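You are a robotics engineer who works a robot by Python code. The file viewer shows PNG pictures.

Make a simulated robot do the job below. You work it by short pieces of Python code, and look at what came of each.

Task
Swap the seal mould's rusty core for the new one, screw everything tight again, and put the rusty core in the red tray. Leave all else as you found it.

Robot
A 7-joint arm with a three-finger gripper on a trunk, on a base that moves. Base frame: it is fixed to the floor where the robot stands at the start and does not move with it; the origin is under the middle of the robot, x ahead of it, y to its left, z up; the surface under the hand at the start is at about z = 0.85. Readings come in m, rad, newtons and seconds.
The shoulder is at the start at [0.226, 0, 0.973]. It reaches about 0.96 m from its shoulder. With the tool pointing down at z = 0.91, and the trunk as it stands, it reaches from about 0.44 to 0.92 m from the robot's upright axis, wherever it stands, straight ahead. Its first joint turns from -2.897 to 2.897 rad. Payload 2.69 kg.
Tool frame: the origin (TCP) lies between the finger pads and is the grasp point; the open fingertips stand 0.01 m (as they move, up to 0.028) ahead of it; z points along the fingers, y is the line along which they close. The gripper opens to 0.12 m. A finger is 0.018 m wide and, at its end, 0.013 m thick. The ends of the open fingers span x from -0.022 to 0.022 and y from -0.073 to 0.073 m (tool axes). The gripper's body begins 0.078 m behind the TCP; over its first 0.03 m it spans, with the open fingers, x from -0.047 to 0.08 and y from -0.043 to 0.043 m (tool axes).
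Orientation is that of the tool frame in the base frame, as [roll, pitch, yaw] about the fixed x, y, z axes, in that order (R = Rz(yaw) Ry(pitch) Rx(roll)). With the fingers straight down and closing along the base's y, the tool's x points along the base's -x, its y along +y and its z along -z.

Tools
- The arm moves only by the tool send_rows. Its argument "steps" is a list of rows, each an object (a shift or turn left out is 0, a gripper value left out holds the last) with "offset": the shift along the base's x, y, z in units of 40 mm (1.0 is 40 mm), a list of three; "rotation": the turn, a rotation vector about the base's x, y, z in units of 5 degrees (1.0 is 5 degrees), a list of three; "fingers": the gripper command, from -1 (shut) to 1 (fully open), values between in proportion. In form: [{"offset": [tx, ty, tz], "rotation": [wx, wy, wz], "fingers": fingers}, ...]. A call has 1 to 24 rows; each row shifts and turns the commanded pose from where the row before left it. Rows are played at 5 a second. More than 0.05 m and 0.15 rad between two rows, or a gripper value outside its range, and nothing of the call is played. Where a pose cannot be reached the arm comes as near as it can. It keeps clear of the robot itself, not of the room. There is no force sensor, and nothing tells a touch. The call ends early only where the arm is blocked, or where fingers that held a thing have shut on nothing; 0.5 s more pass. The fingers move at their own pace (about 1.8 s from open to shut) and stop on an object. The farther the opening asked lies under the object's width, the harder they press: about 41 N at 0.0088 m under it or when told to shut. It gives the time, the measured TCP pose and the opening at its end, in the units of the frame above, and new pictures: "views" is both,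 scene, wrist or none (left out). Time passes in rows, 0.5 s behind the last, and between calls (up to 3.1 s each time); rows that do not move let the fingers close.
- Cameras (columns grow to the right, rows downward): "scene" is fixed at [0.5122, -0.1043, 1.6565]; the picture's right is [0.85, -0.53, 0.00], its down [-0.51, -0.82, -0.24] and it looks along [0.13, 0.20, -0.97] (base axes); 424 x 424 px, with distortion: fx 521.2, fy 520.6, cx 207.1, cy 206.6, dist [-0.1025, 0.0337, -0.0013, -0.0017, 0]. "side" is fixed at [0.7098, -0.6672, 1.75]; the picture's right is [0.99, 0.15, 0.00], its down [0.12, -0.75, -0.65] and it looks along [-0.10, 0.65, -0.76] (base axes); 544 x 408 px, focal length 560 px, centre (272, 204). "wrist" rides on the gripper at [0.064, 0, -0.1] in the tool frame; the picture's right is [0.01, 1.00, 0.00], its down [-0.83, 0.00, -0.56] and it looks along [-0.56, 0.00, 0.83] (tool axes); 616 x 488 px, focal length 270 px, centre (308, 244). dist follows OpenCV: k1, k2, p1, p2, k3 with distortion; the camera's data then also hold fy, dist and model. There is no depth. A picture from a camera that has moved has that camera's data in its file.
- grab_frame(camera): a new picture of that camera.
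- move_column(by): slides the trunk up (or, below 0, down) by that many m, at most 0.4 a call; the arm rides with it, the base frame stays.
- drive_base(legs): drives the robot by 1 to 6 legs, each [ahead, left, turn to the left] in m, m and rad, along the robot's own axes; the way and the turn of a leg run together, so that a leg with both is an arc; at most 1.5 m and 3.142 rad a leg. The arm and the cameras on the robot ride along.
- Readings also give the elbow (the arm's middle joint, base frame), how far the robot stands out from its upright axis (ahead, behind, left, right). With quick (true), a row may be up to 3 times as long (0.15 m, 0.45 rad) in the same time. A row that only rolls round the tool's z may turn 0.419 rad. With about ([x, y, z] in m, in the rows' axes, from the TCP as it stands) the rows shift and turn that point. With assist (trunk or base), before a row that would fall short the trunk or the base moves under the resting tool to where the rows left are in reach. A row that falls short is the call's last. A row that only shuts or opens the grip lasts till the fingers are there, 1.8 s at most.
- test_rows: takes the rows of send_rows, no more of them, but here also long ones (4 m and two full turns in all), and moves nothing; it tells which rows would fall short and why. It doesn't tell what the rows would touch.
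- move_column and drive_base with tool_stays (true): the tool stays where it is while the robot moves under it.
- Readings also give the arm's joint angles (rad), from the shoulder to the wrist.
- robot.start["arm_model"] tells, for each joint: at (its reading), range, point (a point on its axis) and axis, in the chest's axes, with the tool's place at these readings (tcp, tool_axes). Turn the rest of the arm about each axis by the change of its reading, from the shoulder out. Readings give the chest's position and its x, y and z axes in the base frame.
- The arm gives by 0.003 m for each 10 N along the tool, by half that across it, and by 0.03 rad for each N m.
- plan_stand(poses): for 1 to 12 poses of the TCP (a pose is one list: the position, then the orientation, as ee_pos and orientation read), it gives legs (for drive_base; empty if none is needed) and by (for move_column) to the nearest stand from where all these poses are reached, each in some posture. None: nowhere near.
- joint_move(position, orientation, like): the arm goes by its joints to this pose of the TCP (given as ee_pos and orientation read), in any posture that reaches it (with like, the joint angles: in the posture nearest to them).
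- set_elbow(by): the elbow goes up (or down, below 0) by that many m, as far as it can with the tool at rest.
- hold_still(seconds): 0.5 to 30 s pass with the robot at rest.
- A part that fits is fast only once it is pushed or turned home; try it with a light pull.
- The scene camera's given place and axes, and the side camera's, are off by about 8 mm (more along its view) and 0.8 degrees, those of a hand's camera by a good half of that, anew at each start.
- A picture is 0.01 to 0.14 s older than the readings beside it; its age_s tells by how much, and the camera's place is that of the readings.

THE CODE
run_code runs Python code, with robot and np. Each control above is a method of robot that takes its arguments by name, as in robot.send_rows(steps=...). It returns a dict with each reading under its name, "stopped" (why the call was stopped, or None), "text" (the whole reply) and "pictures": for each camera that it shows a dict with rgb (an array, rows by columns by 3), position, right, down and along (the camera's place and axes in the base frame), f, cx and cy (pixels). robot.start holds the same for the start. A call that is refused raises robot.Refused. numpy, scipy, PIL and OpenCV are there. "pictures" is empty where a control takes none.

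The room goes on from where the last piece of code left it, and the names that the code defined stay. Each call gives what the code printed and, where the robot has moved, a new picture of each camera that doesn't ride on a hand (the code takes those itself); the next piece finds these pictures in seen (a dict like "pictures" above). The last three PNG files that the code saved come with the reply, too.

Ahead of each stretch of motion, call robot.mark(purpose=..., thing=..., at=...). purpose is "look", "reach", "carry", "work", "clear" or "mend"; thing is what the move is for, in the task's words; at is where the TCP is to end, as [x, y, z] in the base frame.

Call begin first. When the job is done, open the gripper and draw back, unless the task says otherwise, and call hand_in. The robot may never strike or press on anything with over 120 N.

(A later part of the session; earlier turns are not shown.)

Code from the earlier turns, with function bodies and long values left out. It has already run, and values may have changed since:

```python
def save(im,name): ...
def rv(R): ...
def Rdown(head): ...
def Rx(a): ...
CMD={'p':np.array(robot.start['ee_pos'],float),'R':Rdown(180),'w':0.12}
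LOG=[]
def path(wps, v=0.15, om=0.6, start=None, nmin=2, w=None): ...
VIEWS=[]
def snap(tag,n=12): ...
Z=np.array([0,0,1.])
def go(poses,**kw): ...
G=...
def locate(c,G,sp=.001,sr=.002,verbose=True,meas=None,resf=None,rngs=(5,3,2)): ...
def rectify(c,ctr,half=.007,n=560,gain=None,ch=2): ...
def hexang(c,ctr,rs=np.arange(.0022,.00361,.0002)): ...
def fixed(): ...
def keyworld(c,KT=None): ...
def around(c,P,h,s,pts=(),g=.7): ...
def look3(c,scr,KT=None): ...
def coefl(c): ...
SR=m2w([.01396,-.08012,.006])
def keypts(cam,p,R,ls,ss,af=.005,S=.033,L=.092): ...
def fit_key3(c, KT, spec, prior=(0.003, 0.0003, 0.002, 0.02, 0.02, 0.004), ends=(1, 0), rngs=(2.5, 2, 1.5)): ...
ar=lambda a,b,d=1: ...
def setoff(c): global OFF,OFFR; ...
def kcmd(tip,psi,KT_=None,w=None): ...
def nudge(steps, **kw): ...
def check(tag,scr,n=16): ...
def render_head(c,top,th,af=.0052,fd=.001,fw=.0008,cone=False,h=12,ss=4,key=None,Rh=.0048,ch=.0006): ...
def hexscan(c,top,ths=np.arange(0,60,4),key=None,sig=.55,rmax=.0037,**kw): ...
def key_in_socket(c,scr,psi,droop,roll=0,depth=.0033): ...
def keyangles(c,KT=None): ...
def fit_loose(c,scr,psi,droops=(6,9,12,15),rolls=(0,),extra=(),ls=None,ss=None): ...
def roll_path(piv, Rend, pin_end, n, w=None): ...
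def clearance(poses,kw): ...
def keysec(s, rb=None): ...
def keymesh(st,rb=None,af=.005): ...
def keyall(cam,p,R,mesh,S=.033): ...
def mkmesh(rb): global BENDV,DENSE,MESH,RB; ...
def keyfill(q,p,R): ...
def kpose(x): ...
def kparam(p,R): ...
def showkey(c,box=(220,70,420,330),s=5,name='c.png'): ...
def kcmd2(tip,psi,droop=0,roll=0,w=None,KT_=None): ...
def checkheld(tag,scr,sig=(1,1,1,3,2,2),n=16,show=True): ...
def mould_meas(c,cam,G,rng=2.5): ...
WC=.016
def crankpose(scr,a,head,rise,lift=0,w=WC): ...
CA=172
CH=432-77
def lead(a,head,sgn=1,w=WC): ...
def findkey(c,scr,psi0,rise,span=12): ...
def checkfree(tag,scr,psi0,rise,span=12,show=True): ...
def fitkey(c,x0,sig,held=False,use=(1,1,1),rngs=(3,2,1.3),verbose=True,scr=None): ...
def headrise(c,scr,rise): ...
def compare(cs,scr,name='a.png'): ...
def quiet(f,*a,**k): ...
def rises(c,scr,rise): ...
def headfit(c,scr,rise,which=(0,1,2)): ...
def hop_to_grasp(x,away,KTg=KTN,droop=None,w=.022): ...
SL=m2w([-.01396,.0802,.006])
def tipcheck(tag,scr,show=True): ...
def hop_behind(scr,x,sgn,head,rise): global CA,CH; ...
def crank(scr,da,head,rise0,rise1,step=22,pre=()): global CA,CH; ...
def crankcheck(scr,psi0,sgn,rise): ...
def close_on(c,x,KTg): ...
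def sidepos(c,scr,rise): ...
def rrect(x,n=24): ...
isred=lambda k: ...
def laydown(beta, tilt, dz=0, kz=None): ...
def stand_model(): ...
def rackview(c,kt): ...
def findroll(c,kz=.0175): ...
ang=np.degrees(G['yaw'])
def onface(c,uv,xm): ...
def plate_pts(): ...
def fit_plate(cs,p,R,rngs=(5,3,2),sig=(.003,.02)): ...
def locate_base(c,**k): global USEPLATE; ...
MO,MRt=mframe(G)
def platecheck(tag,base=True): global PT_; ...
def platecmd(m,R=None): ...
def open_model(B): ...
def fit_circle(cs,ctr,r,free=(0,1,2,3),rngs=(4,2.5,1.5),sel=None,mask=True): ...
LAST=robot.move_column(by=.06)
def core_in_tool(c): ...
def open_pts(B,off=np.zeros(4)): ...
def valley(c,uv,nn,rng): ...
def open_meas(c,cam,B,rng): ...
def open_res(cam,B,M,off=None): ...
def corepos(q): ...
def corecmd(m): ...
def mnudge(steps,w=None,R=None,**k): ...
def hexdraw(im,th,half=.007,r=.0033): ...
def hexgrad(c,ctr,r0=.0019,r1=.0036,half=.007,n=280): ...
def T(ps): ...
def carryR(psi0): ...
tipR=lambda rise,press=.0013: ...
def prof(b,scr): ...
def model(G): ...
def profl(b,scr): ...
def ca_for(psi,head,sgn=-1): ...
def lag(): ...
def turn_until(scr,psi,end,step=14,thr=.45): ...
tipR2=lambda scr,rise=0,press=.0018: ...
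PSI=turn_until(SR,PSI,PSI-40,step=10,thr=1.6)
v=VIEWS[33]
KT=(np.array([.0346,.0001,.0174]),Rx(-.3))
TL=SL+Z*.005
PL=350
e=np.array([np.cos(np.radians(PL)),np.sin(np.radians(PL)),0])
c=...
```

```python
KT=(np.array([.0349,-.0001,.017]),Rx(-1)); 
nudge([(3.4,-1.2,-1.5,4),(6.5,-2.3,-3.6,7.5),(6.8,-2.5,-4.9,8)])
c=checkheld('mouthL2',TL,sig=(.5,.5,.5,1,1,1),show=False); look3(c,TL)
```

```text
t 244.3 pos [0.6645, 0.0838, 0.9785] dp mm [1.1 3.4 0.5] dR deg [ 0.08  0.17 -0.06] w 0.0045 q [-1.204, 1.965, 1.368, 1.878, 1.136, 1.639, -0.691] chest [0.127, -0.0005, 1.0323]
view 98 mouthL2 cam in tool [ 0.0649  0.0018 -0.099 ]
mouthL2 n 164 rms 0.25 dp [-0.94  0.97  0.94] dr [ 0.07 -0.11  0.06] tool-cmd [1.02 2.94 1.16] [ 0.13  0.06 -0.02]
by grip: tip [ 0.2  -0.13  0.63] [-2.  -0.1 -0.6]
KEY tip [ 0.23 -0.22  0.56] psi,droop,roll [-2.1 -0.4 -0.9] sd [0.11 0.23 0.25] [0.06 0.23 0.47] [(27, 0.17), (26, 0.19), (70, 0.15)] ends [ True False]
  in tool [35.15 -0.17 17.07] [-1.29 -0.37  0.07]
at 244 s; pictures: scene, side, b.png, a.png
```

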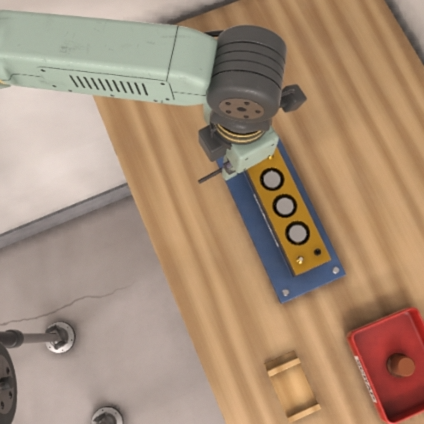

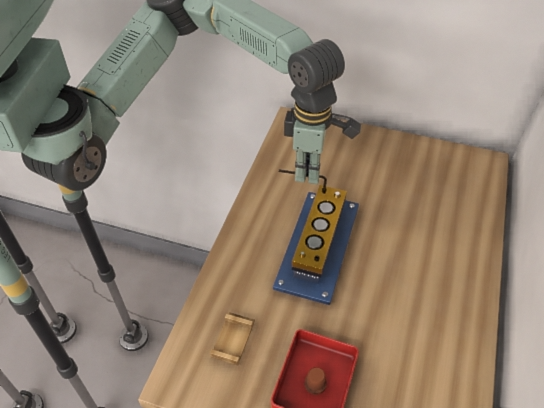

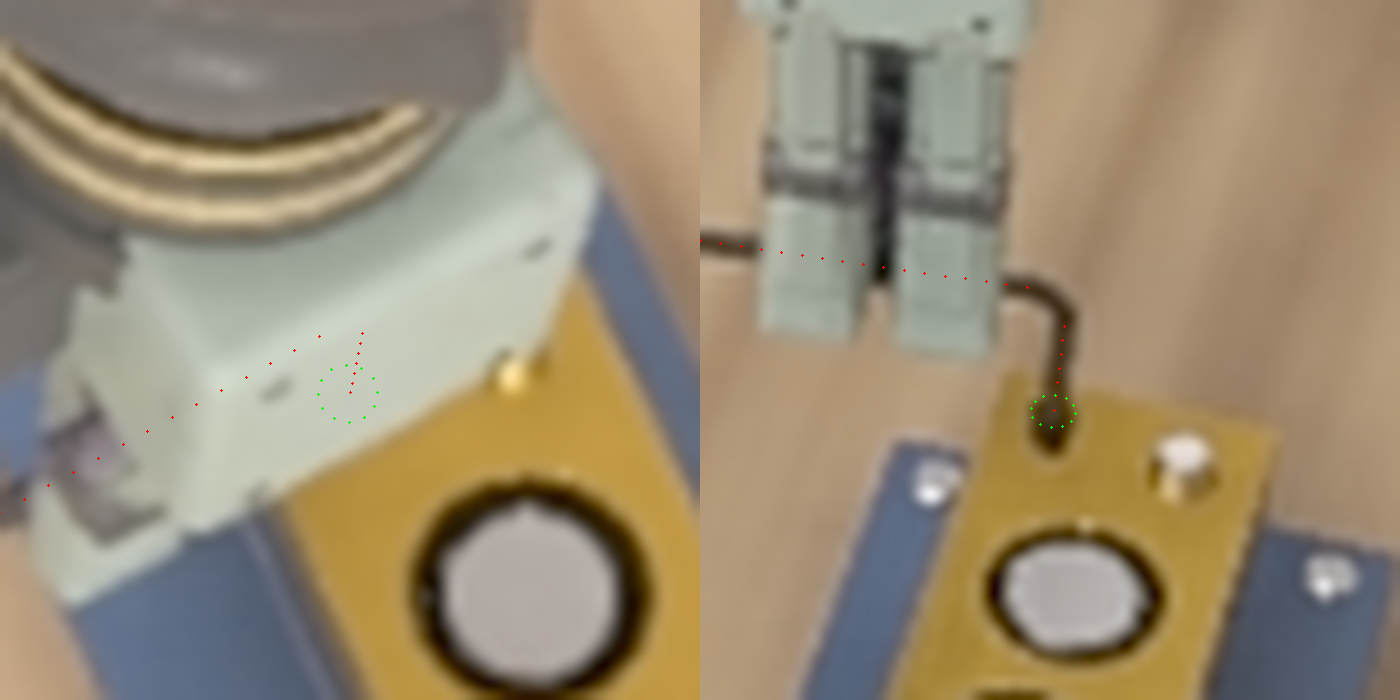

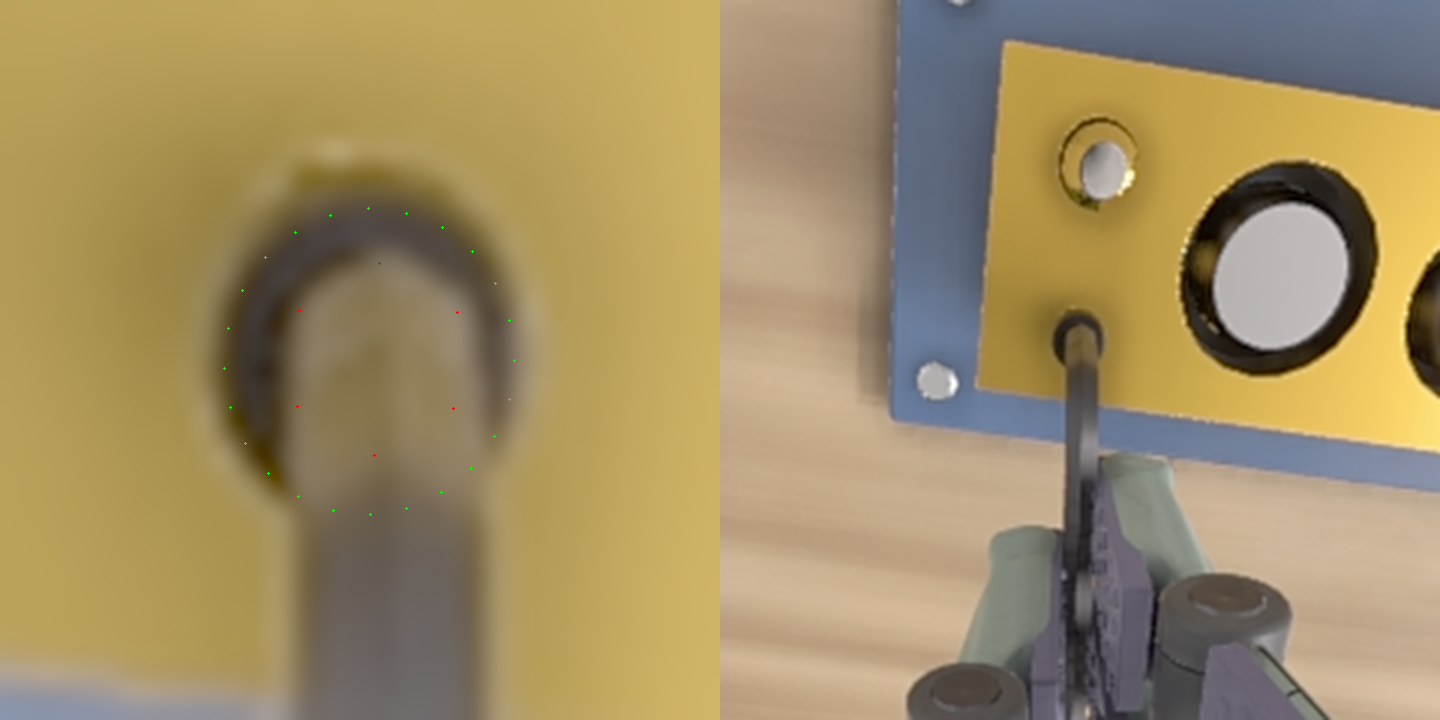

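```python
nudge([(-.2,.25,-2),(-.2,.25,-4.4),(-.2,.25,-6.3,-1)])
c=checkheld('inL2',TL,sig=(.5,.5,.5,1,1,1),show=False); WHAT='left screw'
if (c['kx'][2]-TL[2])<-.0029:
    OFF=np.array([.0006,.0022,.0018]); print((kcmd2(tipR2(SL,.005,.0015),357,0,-.5)[0]-CMD['p'])*1e3)
    pss=np.r_[354,348,np.arange(340,175,-8.),174,171]
    pp=[kcmd2(tipR2(SL,.005-(355-ps)/360e3,.0015),ps,0,-.5) for ps in pss]
    robot.mark(purpose='work',thing=WHAT,at=[float(v) for v in pp[-1][0]])
    go(pp)
    c=checkheld('startL',SL,sig=(.7,.7,.7,2,2,2),show=False); headfit(c,SL,.0045); print(sidepos(c,SL,.0045))
look3(c,SL+Z*.0045)
```

```text
t 245.3 pos [0.663, 0.0832, 0.9744] dp mm [-0.2  2.   2.7] dR deg [ 0.29 -0.36 -0.04] w 0.0045 q [-1.21, 1.958, 1.372, 1.894, 1.15, 1.628, -0.682] chest [0.1266, -0.0005, 1.0324]
view 99 inL2 cam in tool [ 0.0651  0.0004 -0.0995]
inL2 n 161 rms 0.25 dp [-0.45  1.34  0.44] dr [ 0.02 -0.12  0.12] tool-cmd [0.24 2.52 3.15] [ 0.3  -0.45  0.1 ]
by grip: tip [-0.34 -0.09 -3.38] [-2.9  0.4 -0.4]
KEY tip [-0.35 -0.69 -3.53] psi,droop,roll [-2.8  0.2 -1.6] sd [0.11 0.29 0.27] [0.06 0.24 0.56] [(27, 0.27), (16, 0.17), (74, 0.24)] ends [ True False]
  in tool [35.07 -0.2  17.16] [-2.22 -0.27 -0.07]
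[ 0.3606  0.5463 -0.1531]
t 251.2 pos [0.7342, 0.0767, 0.9722] dp mm [1.3 2.3 1.1] dR deg [ 0.09  0.51 -0.49] w 0.0045 q [-0.997, 1.805, 1.339, 1.632, 1.307, 1.784, 2.615] chest [0.1251, 0.0008, 1.0344]
view 100 startL cam in tool [ 0.0652 -0.0008 -0.0999]
startL n 219 rms 0.23 dp [ 0.8  -0.09  1.91] dr [0.06 0.   0.12] tool-cmd [1.21 2.5  3.29] [ 0.2   0.45 -0.39]
by grip: tip [0.26 0.7  1.12] [170.6   0.5  -0.6]
KEY tip [ 0.03 -0.45  1.04] psi,droop,roll [170.6   0.1   1.5] sd [0.13 0.54 0.28] [0.1  0.25 1.12] [(19, 0.23), (20, 0.18), (74, 0.14)] ends [ True False]
  in tool [35.14 -0.05 17.09] [ 1.11 -0.37  0.  ]
head [-0.06 -0.18  4.33] sd [0.18 0.22 0.92] [7, 14, 0]
(np.float64(0.13), np.float64(-0.01))
at 251 s; pictures: scene, side, b.png, a.png
```

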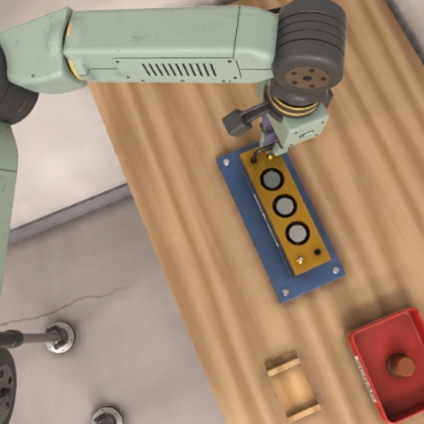

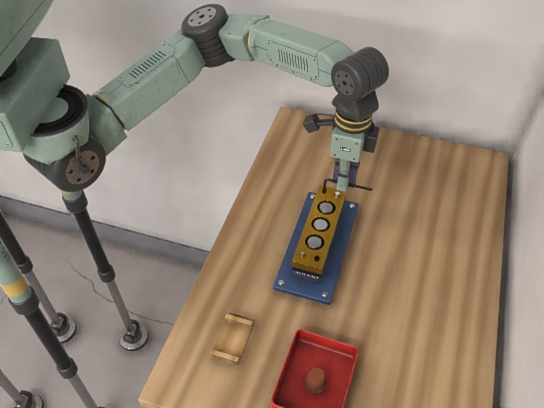

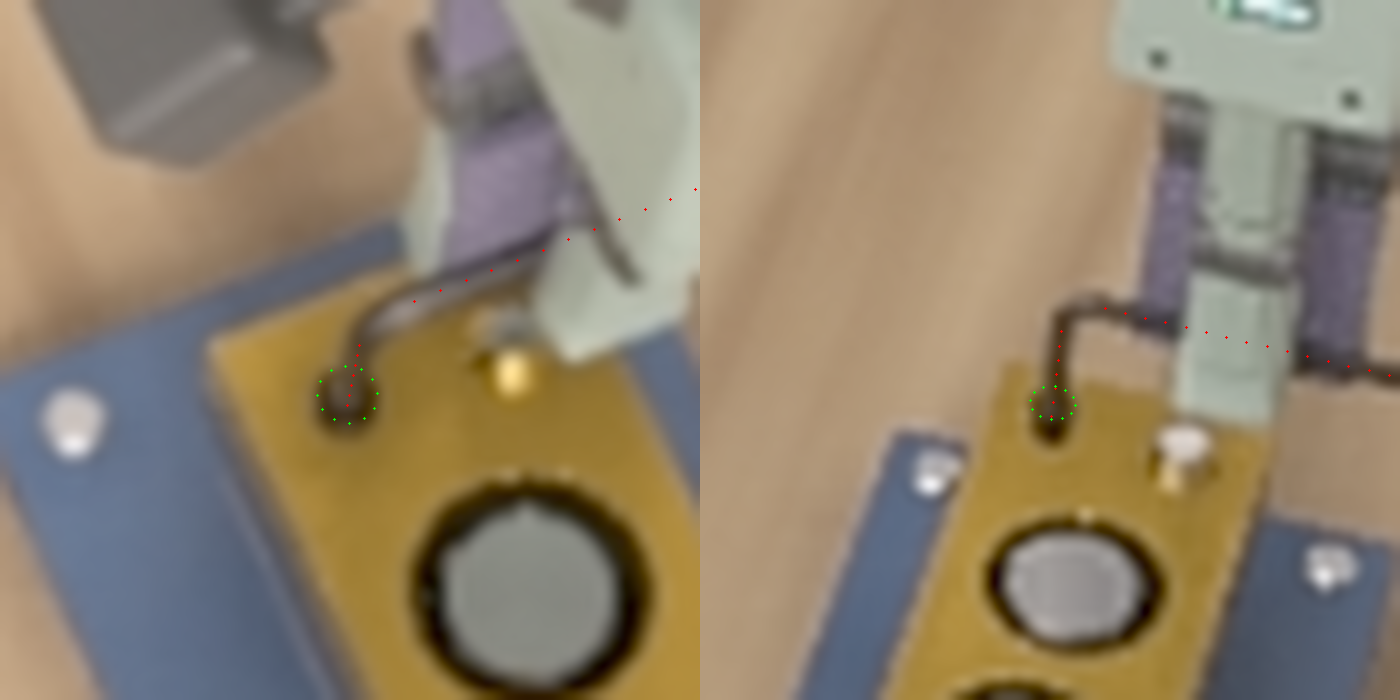

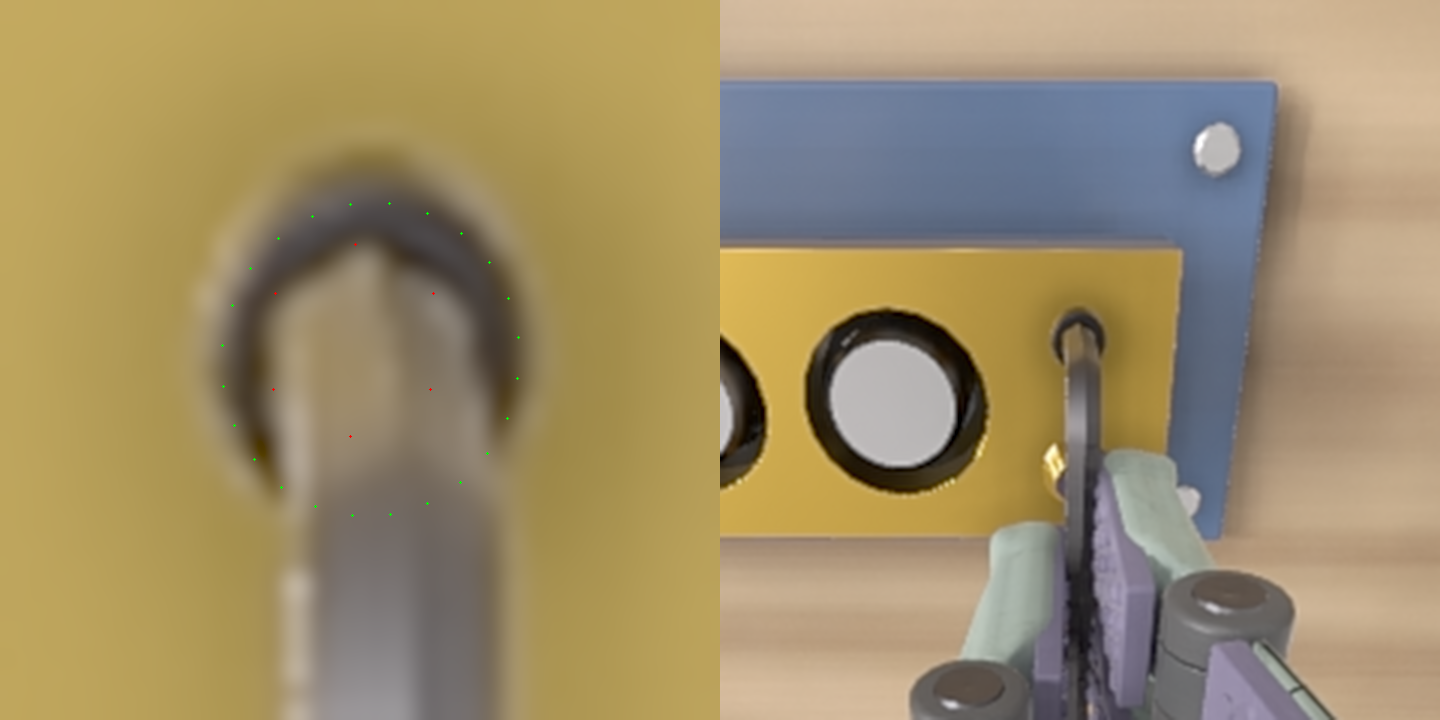

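```python
p,R,_=kcmd2(SL+Z*.0008,171,3)
go([(p,R,None),(p,R,WC)])
c,x=checkfree('relL2',SL,173,.0045,show=False)
if np.degrees(x[4])<10:
    OFF=np.array([.0005,.002,.002])
    pre=hop_behind(SL,x,-1,182,.0045); print(CA,CH,lead(CA,CH,-1))
    crank(SL,-740,265,.0045,.0025,22,pre)
    c,x,h=crankcheck(SL,357,-1,.0025); headrise(c,SL,.0025); print(CA,CH,lead(CA,CH,-1),LAST['elbow'])
look3(c,SL+Z*.0025)
```

```text
t 252.0 pos [0.7367, 0.0752, 0.9716] dp mm [1.2 0.7 1. ] dR deg [-0.14 -0.11 -0.48] w 0.0157 q [-0.969, 1.805, 1.353, 1.581, 1.286, 1.815, 2.634] chest [0.1254, 0.0009, 1.0344]
view 101 relL2 cam in tool [ 0.0643  0.0011 -0.0997]
relL2 n 216 rms 0.21 dp [0.13 0.57 1.07] dr [0.02 0.04 0.02] tool-cmd [0.97 2.5  2.11] [-0.07 -0.04 -0.47]
KEY tip [-0.28 -0.    1.69] psi,droop,roll [175.2   7.9  -2.3] sd [0.12 0.2  0.25] [0.05 0.24 0.37] [(91, 0.21), (20, 0.24), (92, 0.12)] ends [ True False]
  in tool [32.64 -1.74 16.6 ] [-3.1   4.84 -4.74]
clear [2.4 8.7 7.2 7.8 7.7 4.9 5.2]
28.21192611400778 182 184.92216929749648
turns -2.53 lead diff 7.4 KEY tip [-0.22  0.05 -0.28] psi,droop,roll [-554.9    8.7   -6.3] sd [0.14 0.26 0.39] [0.18 0.34 0.69] [(24, 0.26), (54, 0.17), (112, 0.14)] ends [ True  True] head [-0.11  0.23  1.88] sd [0.08 0.12 0.25] [11, 16, 6]
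head rise mm 2.34 n 11 rms 0.21
head rise mm 2.41 n 7 rms 0.12
-711.7880738859922 265 -562.3042217400642 [0.4416, 0.263, 1.155]
at 261 s; pictures: scene, side, b.png, a.png
```

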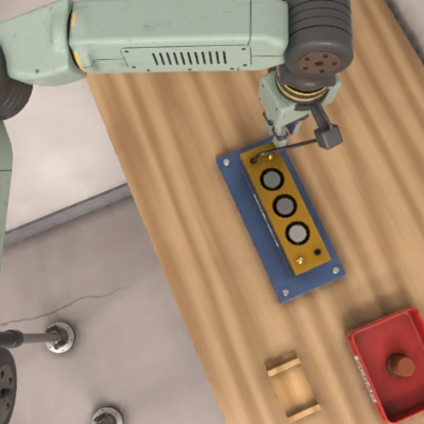

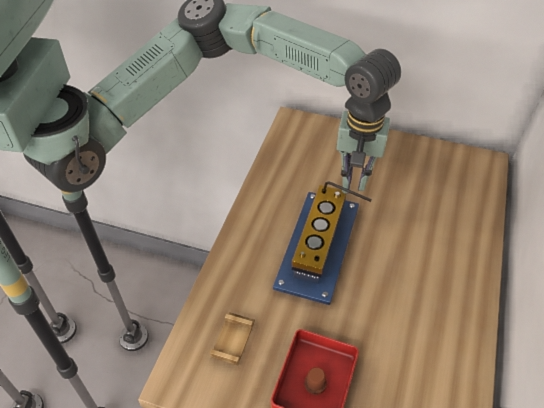

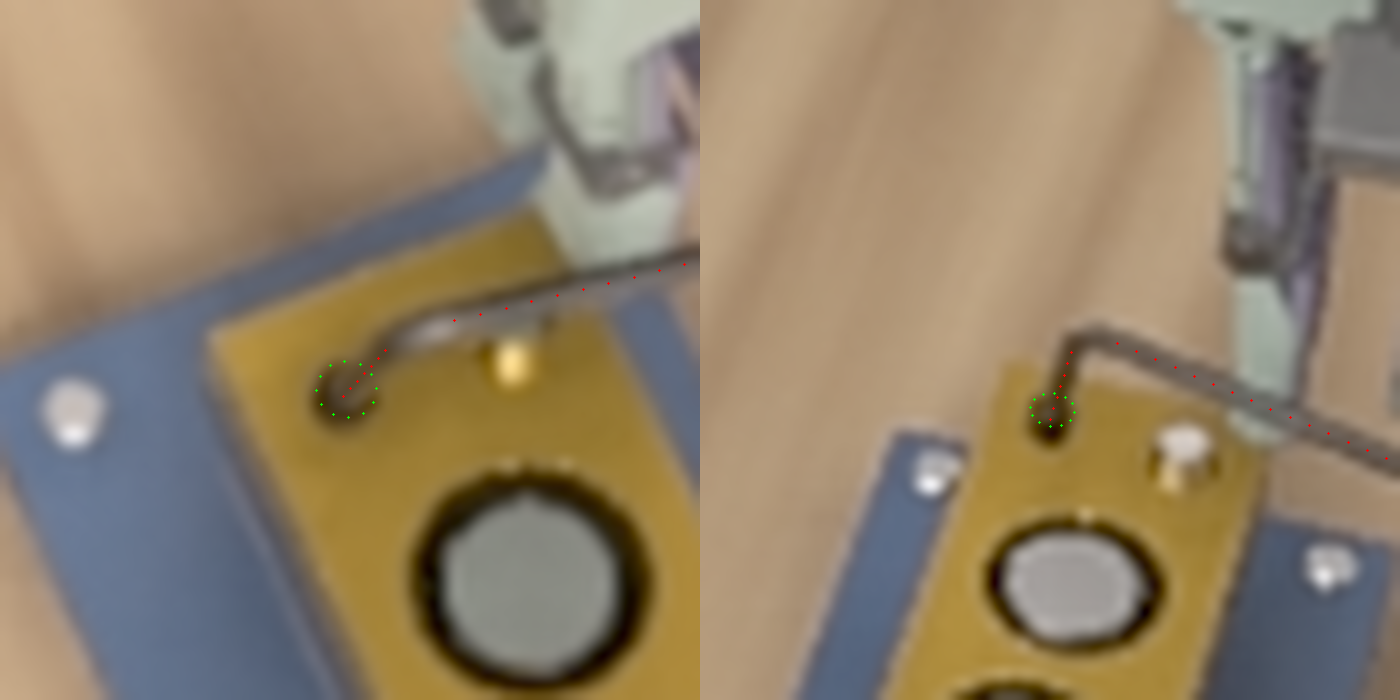

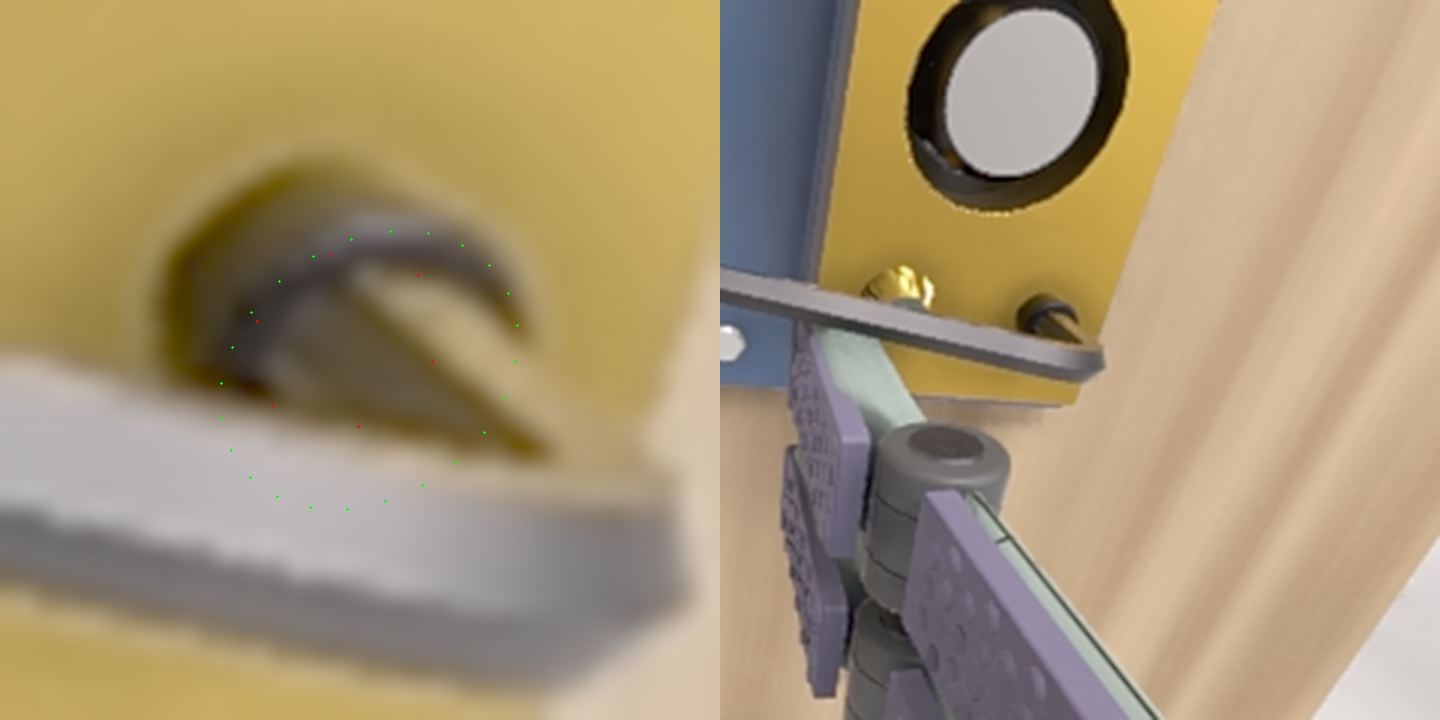

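```python
a=ca_for(-1420,360); print(a)
crank(SL,a-CA,360,.0025,0,22)
c,x,h=crankcheck(SL,357,-1,.0001); headrise(c,SL,.0001); print(LAST['elbow'])
if abs(np.degrees(x[3])+1420)<12 and np.degrees(x[4])<11:
    xx=x.copy(); xx[3]+=np.radians(1800-2); xx[5]=np.radians(-4); ad=np.radians(np.degrees(x[3])+180+90)
    pp=hop_to_grasp(xx,.005*np.array([np.cos(ad),np.sin(ad),0]),droop=8); go(pp)
    c,x=checkfree('pregripL2',SL,np.degrees(xx[3]),.0001,12,False)
look3(c,SL); print(LAST['joint angles'])
```

```text
-1578.0
turns -4.94 lead diff 2.9 KEY tip [ 0.15 -0.42 -3.  ] psi,droop,roll [-1419.8     8.2    -7.9] sd [0.14 0.28 0.25] [0.09 0.21 0.62] [(66, 0.16), (18, 0.12), (66, 0.12)] ends [ True  True] head [-0.05 -0.08  0.18] sd [0.07 0.12 0.49] [18, 0, 5]
head rise mm 0.07 n 21 rms 0.2
head rise mm 0.02 n 6 rms 0.08
[0.4001, 0.2932, 1.1528]
clear [-0.2  5.   5.2  4.9  5.8 10.7  9.7  7.7  7.8]
t 272.9 pos [0.6584, 0.0721, 0.96] dp mm [ 0.1  2.4 -1.5] dR deg [ 0.11  0.26 -0.35] w 0.0217 q [-1.255, 1.861, 1.299, 2.042, 1.302, 1.587, -1.148] chest [0.1261, 0.0006, 1.0333]
view 104 pregripL2 cam in tool [ 0.0659  0.     -0.0997]
pregripL2 n 150 rms 0.21 dp [-1.37  0.51  0.93] dr [ 0.32 -0.27  0.17] tool-cmd [ 0.24  2.84 -0.25] [ 0.48 -0.09 -0.2 ]
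KEY tip [-0.03 -0.3  -3.52] psi,droop,roll [378.    6.4  -3.4] sd [0.11 0.26 0.35] [0.05 0.3  0.49] [(97, 0.21), (36, 0.16), (68, 0.12)] ends [ True False]
  in tool [36.07  1.32 13.82] [-1.83 -1.81 -0.15]
[-1.255, 1.861, 1.299, 2.042, 1.302, 1.587, -1.148]
at 273 s; pictures: scene, side, b.png, a.png
```

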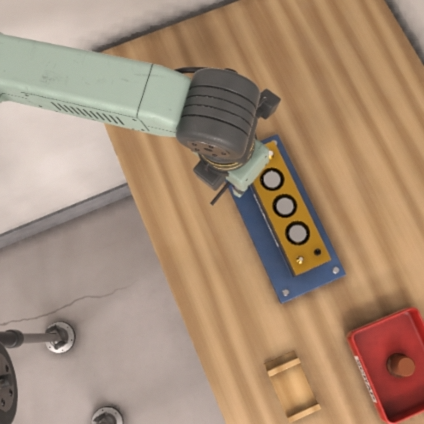

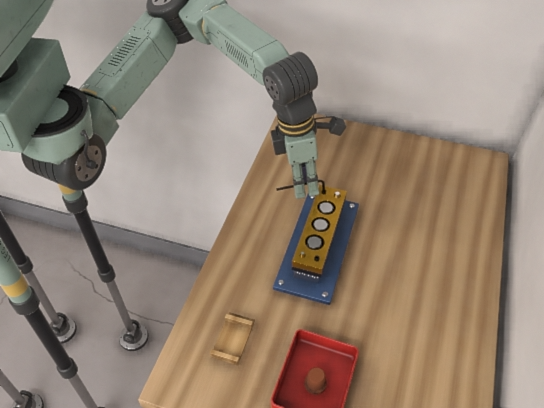

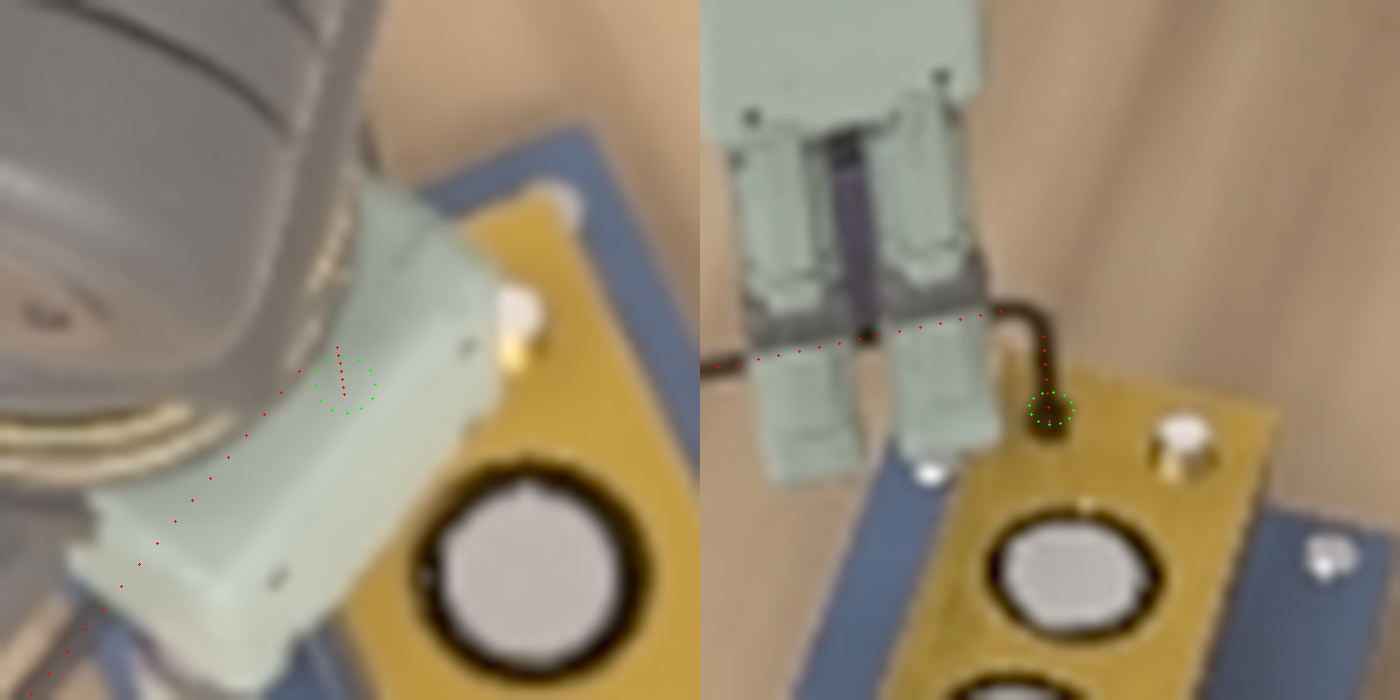

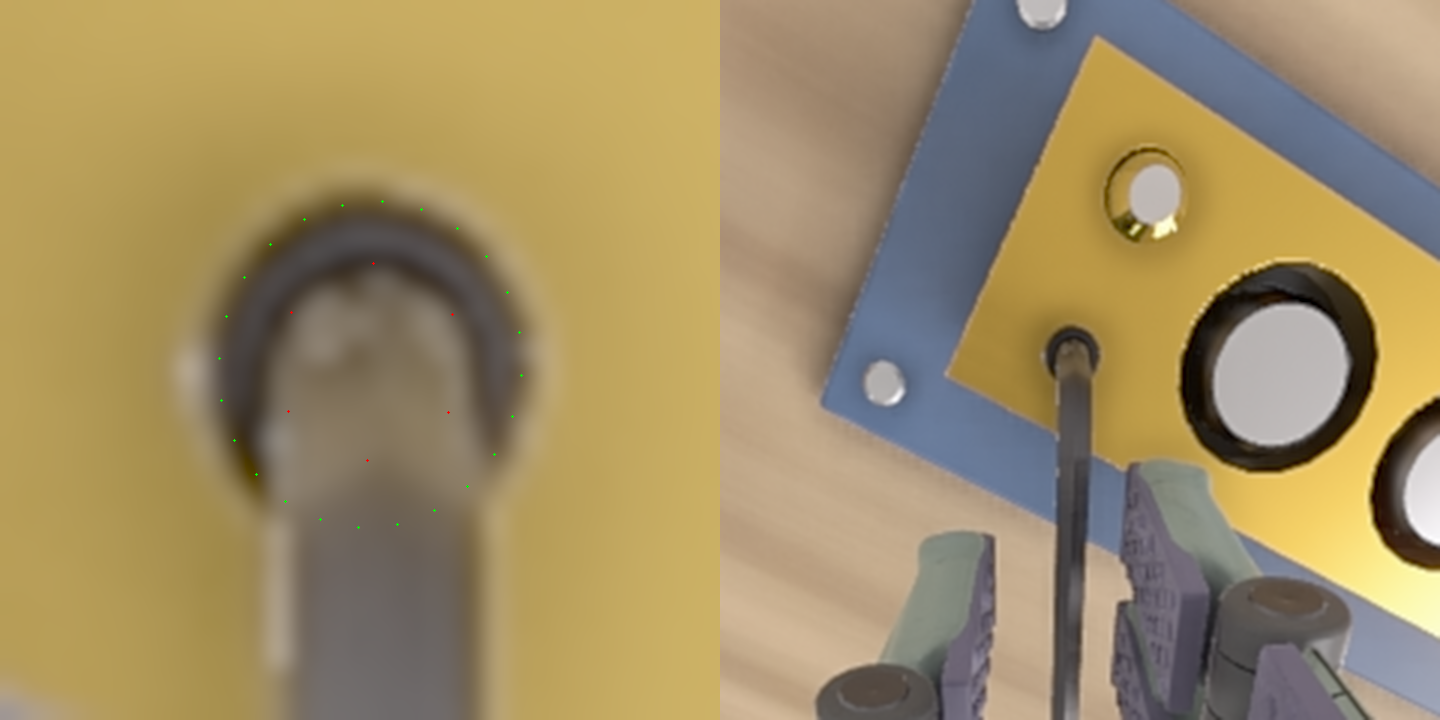

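```python
KTg=(np.array([.035,.0002,.0183]),Rx(1)); close_on(c,x,KTg); KT=KTg
c=checkheld('gripL3',SL,sig=(.7,.7,1,2,2,2),show=False); k=c['KT']
if np.linalg.norm(k[0]-KTg[0])<.003:
    KT=(np.array([k[0][0],0,k[0][2]]),Rx(-.3)); OFF=np.array([.0005,.0022,.0018])
    pp=[kcmd2(SL-Z*.0038,377,4,-1.5),kcmd2(SL-Z*.0046,374,1.5,0)]+[kcmd2(tipR2(SL),ps) for ps in (369,362,355,348,341,334,327,320,313,306,300,294,290)]
    robot.mark(purpose='work',thing=WHAT,at=[float(v) for v in kcmd2(tipR2(SL),230)[0]])
    go(pp); PSI=290; print(lag()); c=checkheld('tightL1',SL,sig=(.7,.7,1,4,2,2),show=False); showkey(c)
```

```text
t 274.6 pos [0.6598, 0.0718, 0.966] dp mm [ 0.7  1.9 -1.2] dR deg [ 0.21 -0.18 -0.25] w 0.0047 q [-1.264, 1.843, 1.279, 2.018, 1.269, 1.588, -1.119] chest [0.1261, 0.0006, 1.0333]
view 105 gripL3 cam in tool [ 0.0645  0.     -0.1003]
gripL3 n 149 rms 0.18 dp [-1.16  1.15  0.59] dr [ 0.29 -0.18  0.03] tool-cmd [ 0.24  2.79 -0.09] [ 0.46 -0.36 -0.22]
by grip: tip [ 0.3  -0.13 -3.04] [17.8  6.9 -3.1]
KEY tip [ 0.23 -0.86 -3.13] psi,droop,roll [17.7  7.  -4.7] sd [0.11 0.2  0.34] [0.06 0.29 0.42] [(33, 0.24), (32, 0.14), (72, 0.16)] ends [ True False]
  in tool [34.66 -0.08 18.41] [-0.65  0.08  0.12]
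t 278.0 pos [0.6857, 0.1132, 0.9702] dp mm [-0.9  0.7  2.5] dR deg [0.38 0.3  1.13] w 0.0053 q [-1.175, 1.82, 1.318, 1.792, 1.272, 1.758, 0.525] chest [0.1247, -0.0006, 1.033]
[0.376  0.3028 1.1311]
view 106 tightL1 cam in tool [ 0.0639 -0.0012 -0.0997]
tightL1 n 106 rms 0.31 dp [0.02 1.2  1.  ] dr [ 0.04 -0.17  0.09] tool-cmd [-0.59  1.57  3.58] [0.32 0.15 1.19]
by grip: tip [-0.55 -0.08 -3.88] [-68.8  -0.4  -0. ]
KEY tip [ 0.12 -0.67 -3.39] psi,droop,roll [-68.4  -0.3   0.1] sd [0.27 0.25 0.61] [0.1  0.53 0.63] [(17, 0.39), (28, 0.57), (52, 0.29)] ends [ True False]
  in tool [35.4  -0.34 17.91] [-0.16  0.08 -0.46]
at 278 s; pictures: scene, side, c.png
```

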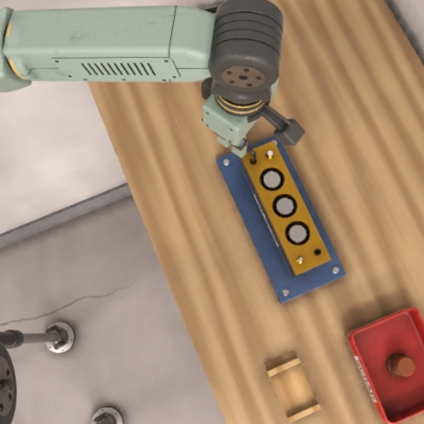

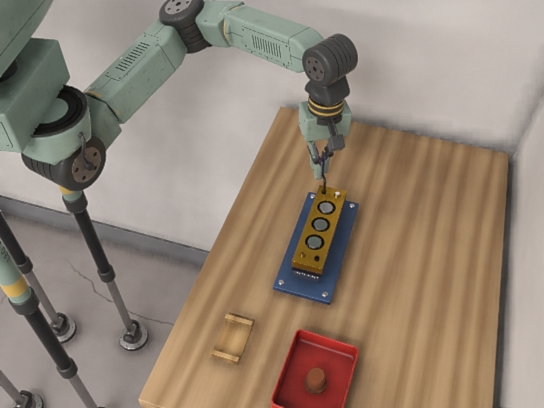

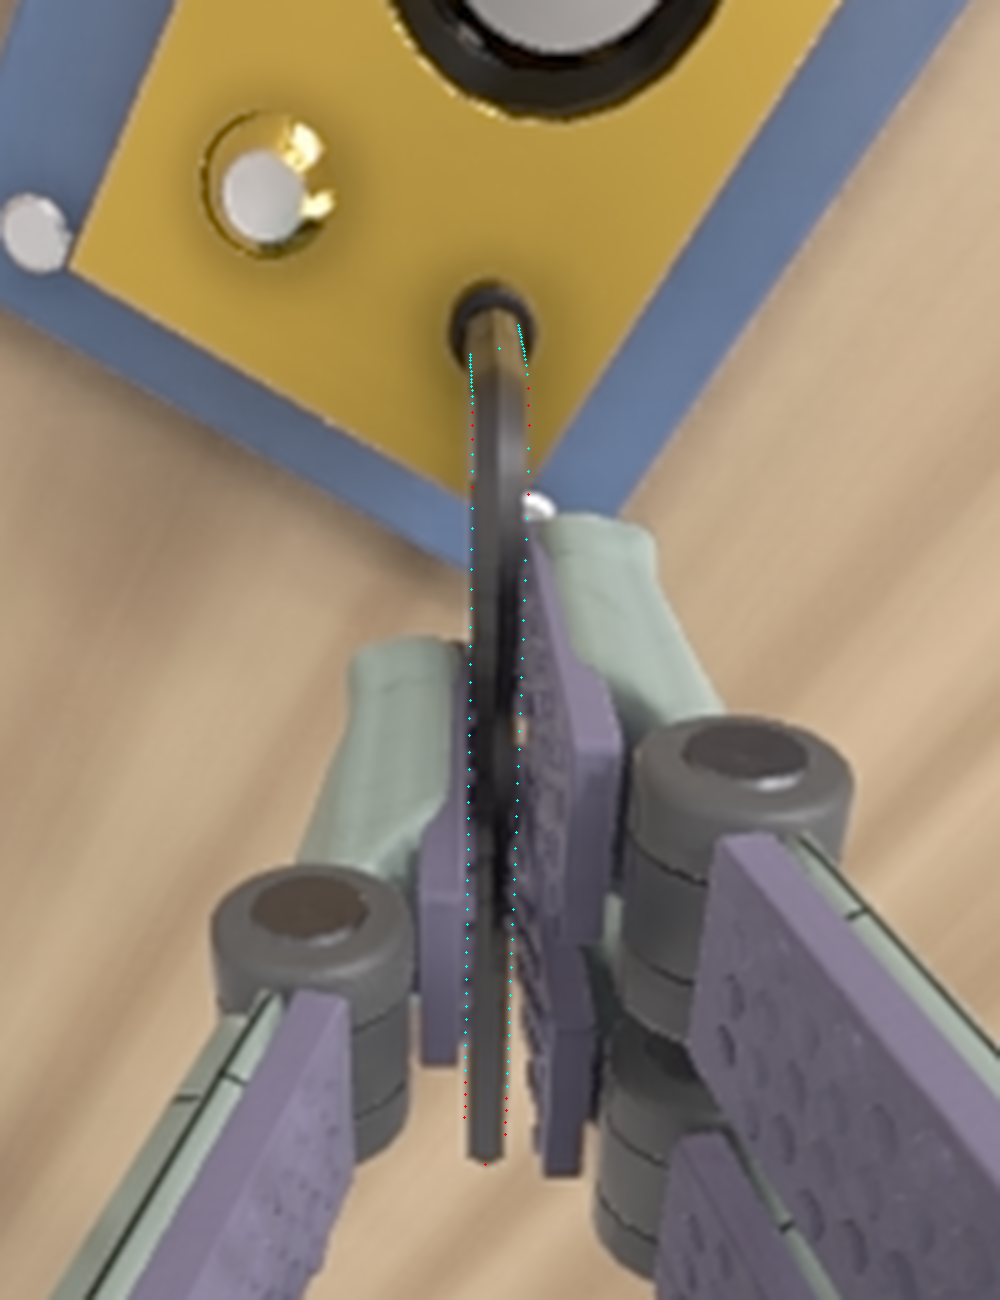

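```python
go([kcmd2(tipR2(SL),ps) for ps in (286,280,274,268,262,258)],quiet=True); PSI=258; print(lag(),LAST['width'])
if lag()[2]<1.9: PSI=turn_until(SL,PSI,228,step=10,thr=1.9)
c=checkheld('tightL2',SL,sig=(.7,.7,1,6,2,4),show=False); showkey(c)
```

```text
[0.3555 0.0253 1.5035] 0.0055
248 lag [ 0.3  -0.01  2.05] dp [-1.8  2.4  3.5] w 0.0055 280.3
view 107 tightL2 cam in tool [ 0.0643 -0.0006 -0.0986]
tightL2 n 113 rms 0.26 dp [0.22 0.86 0.57] dr [-0.   -0.1   0.06] tool-cmd [-1.93  2.77  3.64] [ 0.27 -0.13  2.09]
by grip: tip [-1.14  0.36 -3.79] [-109.9   -0.3    0. ]
KEY tip [-0.17 -0.4  -2.73] psi,droop,roll [-108.3    0.4   -0. ] sd [0.21 0.21 0.58] [0.07 0.53 0.42] [(23, 0.15), (28, 0.24), (50, 0.15)] ends [ True False]
  in tool [34.65 -1.2  17.36] [-0.37  0.68 -1.63]
at 280 s; pictures: scene, side, c.png
```

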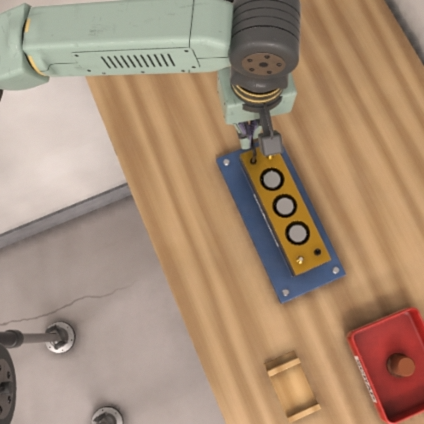

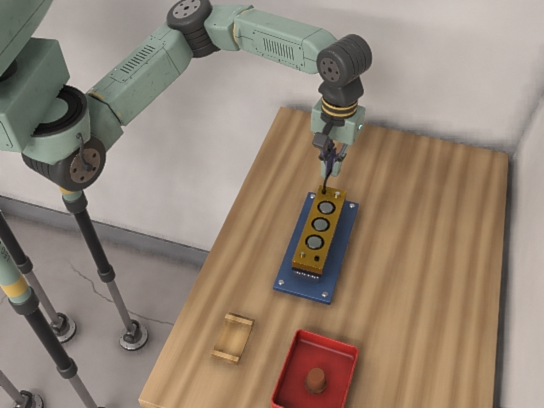

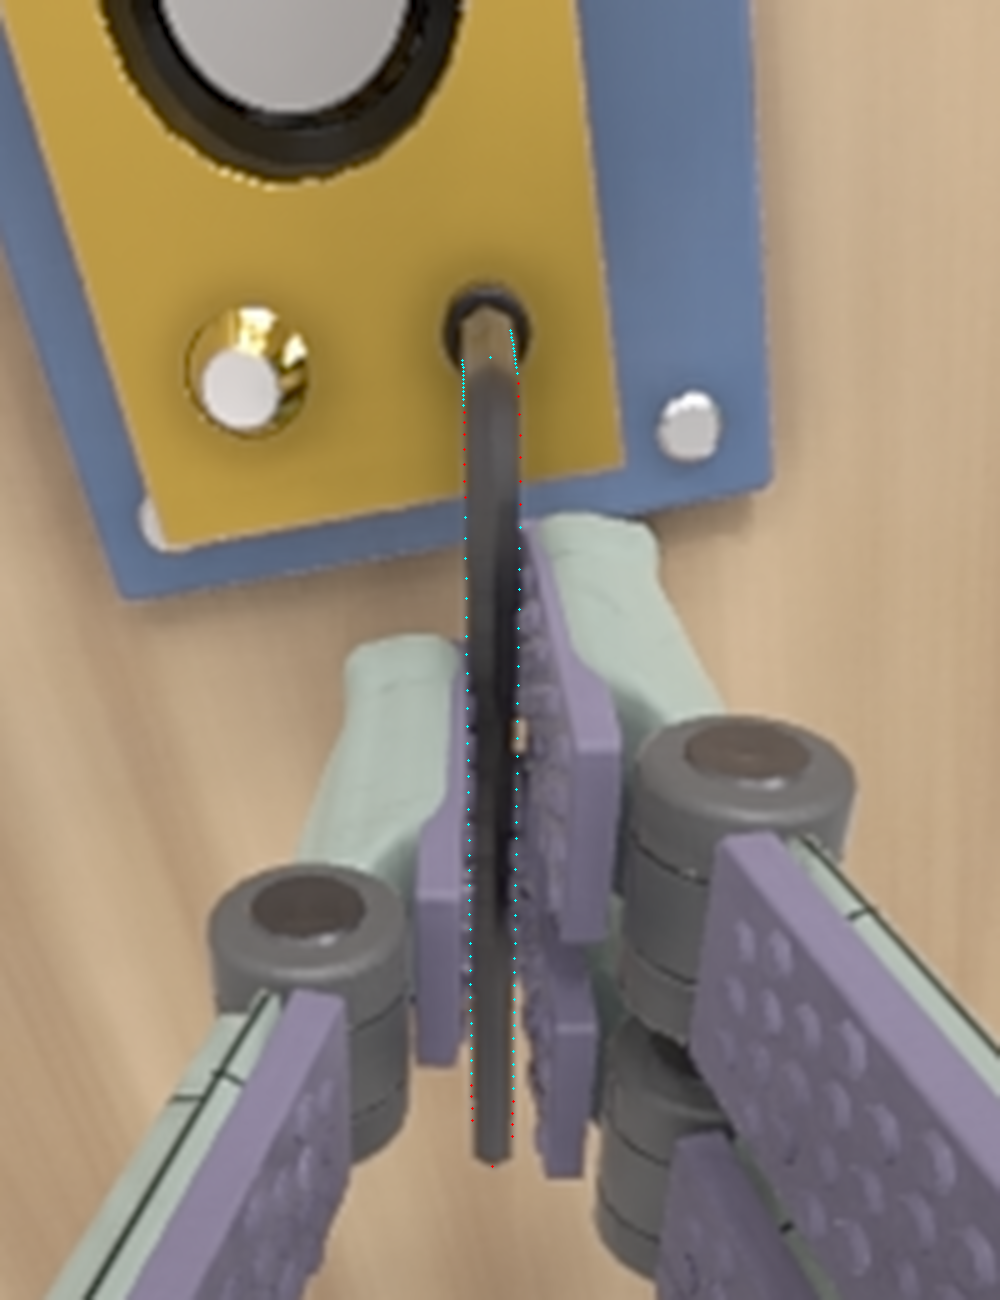

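```python
KT=(np.array([.0349,0,.018]),Rx(-.3))
out=[kcmd2(tipR2(SL,0,.001),253),kcmd2(tipR2(SL,0,0),256),kcmd2(SL-Z*.001,256),kcmd2(SL+Z*.007,256)]
OFFs=OFF; OFF=np.array([.0002,.0009,.0022]); H=270+ang
wps=[(np.array([.69,.08,1.0]),Rdown(257)),(np.array([.64,-.05,1.005]),Rdown(H)@Rx(5)),(np.array([.57,-.18,.98]),Rdown(H)@Rx(25)),laydown(45,45,.007)]
lay=[laydown(45,45,.004),laydown(45,45,0),laydown(40,44),laydown(35,42),laydown(30,40),laydown(25,38)]+[laydown(b,t,0,kz-.0005) for b,t,kz in((21,36,.0177),(17,34,.0172),(13,32,.0168),(9,30,.0165),(6,28,.0163),(4,27,.0162))]
print(T(out+[(p,R,None) for p,R in wps+lay]))
for i in (48,49,50,51):
    v=VIEWS[i]; print(i,v['tag'],v['cmd']['p'],v['p'],v['q'],v['w'],np.round(v['KT'][0]*1e3,1) if 'KT' in v else None)
```

```text
would fall short: row 8, 9, 10, 11, 12 (row 8: joint 4 at its end (1 is at the shoulder); short by 0.019 m and 0.087 rad; another posture of the arm reaches the last pose; with assist the robot looks for a place from which the rows are in reach)
48 overrack [ 0.555  -0.2268  0.91  ] [ 0.5553 -0.2259  0.9128] [-0.508, 1.943, 1.257, 2.543, 1.848, 1.7, -0.333] 0.0047 [34.2  0.  20.8]
49 roll1 [ 0.5495 -0.2267  0.8933] [ 0.5491 -0.2252  0.8974] [-0.51, 1.89, 1.26, 2.515, 1.784, 1.686, -0.298] 0.0056 [34.3  0.  17.1]
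50 roll2 [ 0.5505 -0.2269  0.8817] [ 0.5497 -0.2254  0.8829] [-0.513, 1.834, 1.258, 2.405, 1.628, 1.667, -0.176] 0.0052 [32.5  0.  24.1]
51 keyrest [ 0.5393 -0.2251  0.904 ] [ 0.539  -0.2249  0.9057] [-0.513, 1.864, 1.187, 2.403, 1.557, 1.695, -0.183] 0.016 None
at 280 s; pictures: scene, side
```

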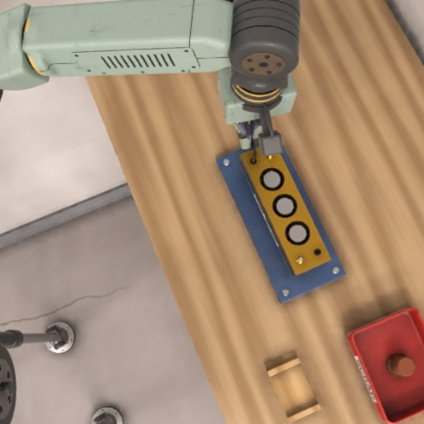

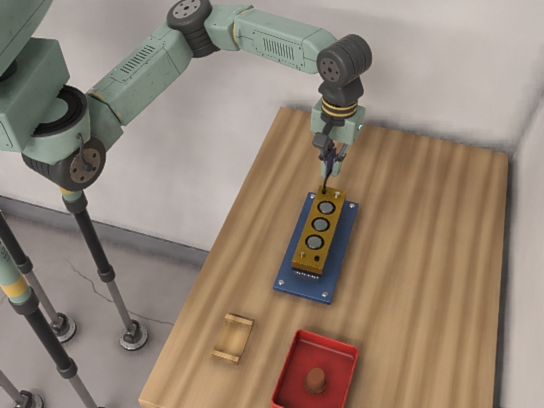

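```python
print(VIEWS[48]['q'],[l[1]['chest position'] for l in LOG if l[1]['joint angles']==VIEWS[48]['q']])
OFF=OFFs
robot.mark(purpose='clear',thing='left screw',at=[float(v) for v in out[-1][0]])
go(out)
c=snap('outL',8); c['KT']=KT; locate(c,G); x=fitkey(c,kparam(*keyworld(c,KT)),(1,1,1,2,3,2),held=True,scr=SL)
OFF=np.array([.0002,.0009,.0024])
if np.linalg.norm(c['KT'][0]-KT[0])<.003:
    p,R=laydown(45,45,.068)
    robot.mark(purpose='carry',thing='hex key',at=[float(v) for v in lay[-1][0]])
    pp=path([(np.array([.69,.08,1.0]),Rdown(257)),(np.array([.635,-.05,1.012]),Rdown(H)@Rx(12)),(np.array([.575,-.18,1.0]),Rdown(H)@Rx(32)),(p,R)],v=.16,om=.6)
    go(pp)
    f=fixed(); save(np.hstack([around(f[0],MO,90,4,g=.9),around(f[1],MO,60,6,g=.9)]),'a.png')
```

```text
[-0.508, 1.943, 1.257, 2.543, 1.848, 1.7, -0.333] [[0.1259, 0.0004, 0.9731]]
t 281.5 pos [0.7079, 0.1169, 0.9784] dp mm [ 1.   3.1 -1.3] dR deg [ 0.04 -0.09 -0.34] w 0.0048 q [-1.131, 1.827, 1.325, 1.709, 1.279, 1.765, 1.183] chest [0.1269, -0.0001, 1.0313]
view 108 outL cam in tool [ 0.0646  0.0004 -0.1006]
outL n 114 rms 0.23 dp [0.3  0.81 0.15] dr [ 0.05 -0.11  0.05] tool-cmd [ 0.56  3.36 -0.66] [ 0.04 -0.23 -0.31]
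KEY tip [0.3  1.13 5.53] psi,droop,roll [-104.3    1.2    0.4] sd [0.19 0.18 0.68] [0.06 0.56 0.36] [(29, 0.24), (38, 0.28), (48, 0.28)] ends [ True False]
  in tool [34.21 -0.11 16.97] [-0.06  1.29  0.01]
t 284.8 pos [0.5543, -0.2248, 0.9672] dp mm [-0.4  2.4 -1.1] dR deg [-0.21  0.14 -0.27] w 0.0048 q [-0.52, 1.977, 1.285, 2.555, 1.852, 1.653, -0.36] chest [0.1252, 0.0001, 1.0322]
at 285 s; pictures: scene, side, a.png
```

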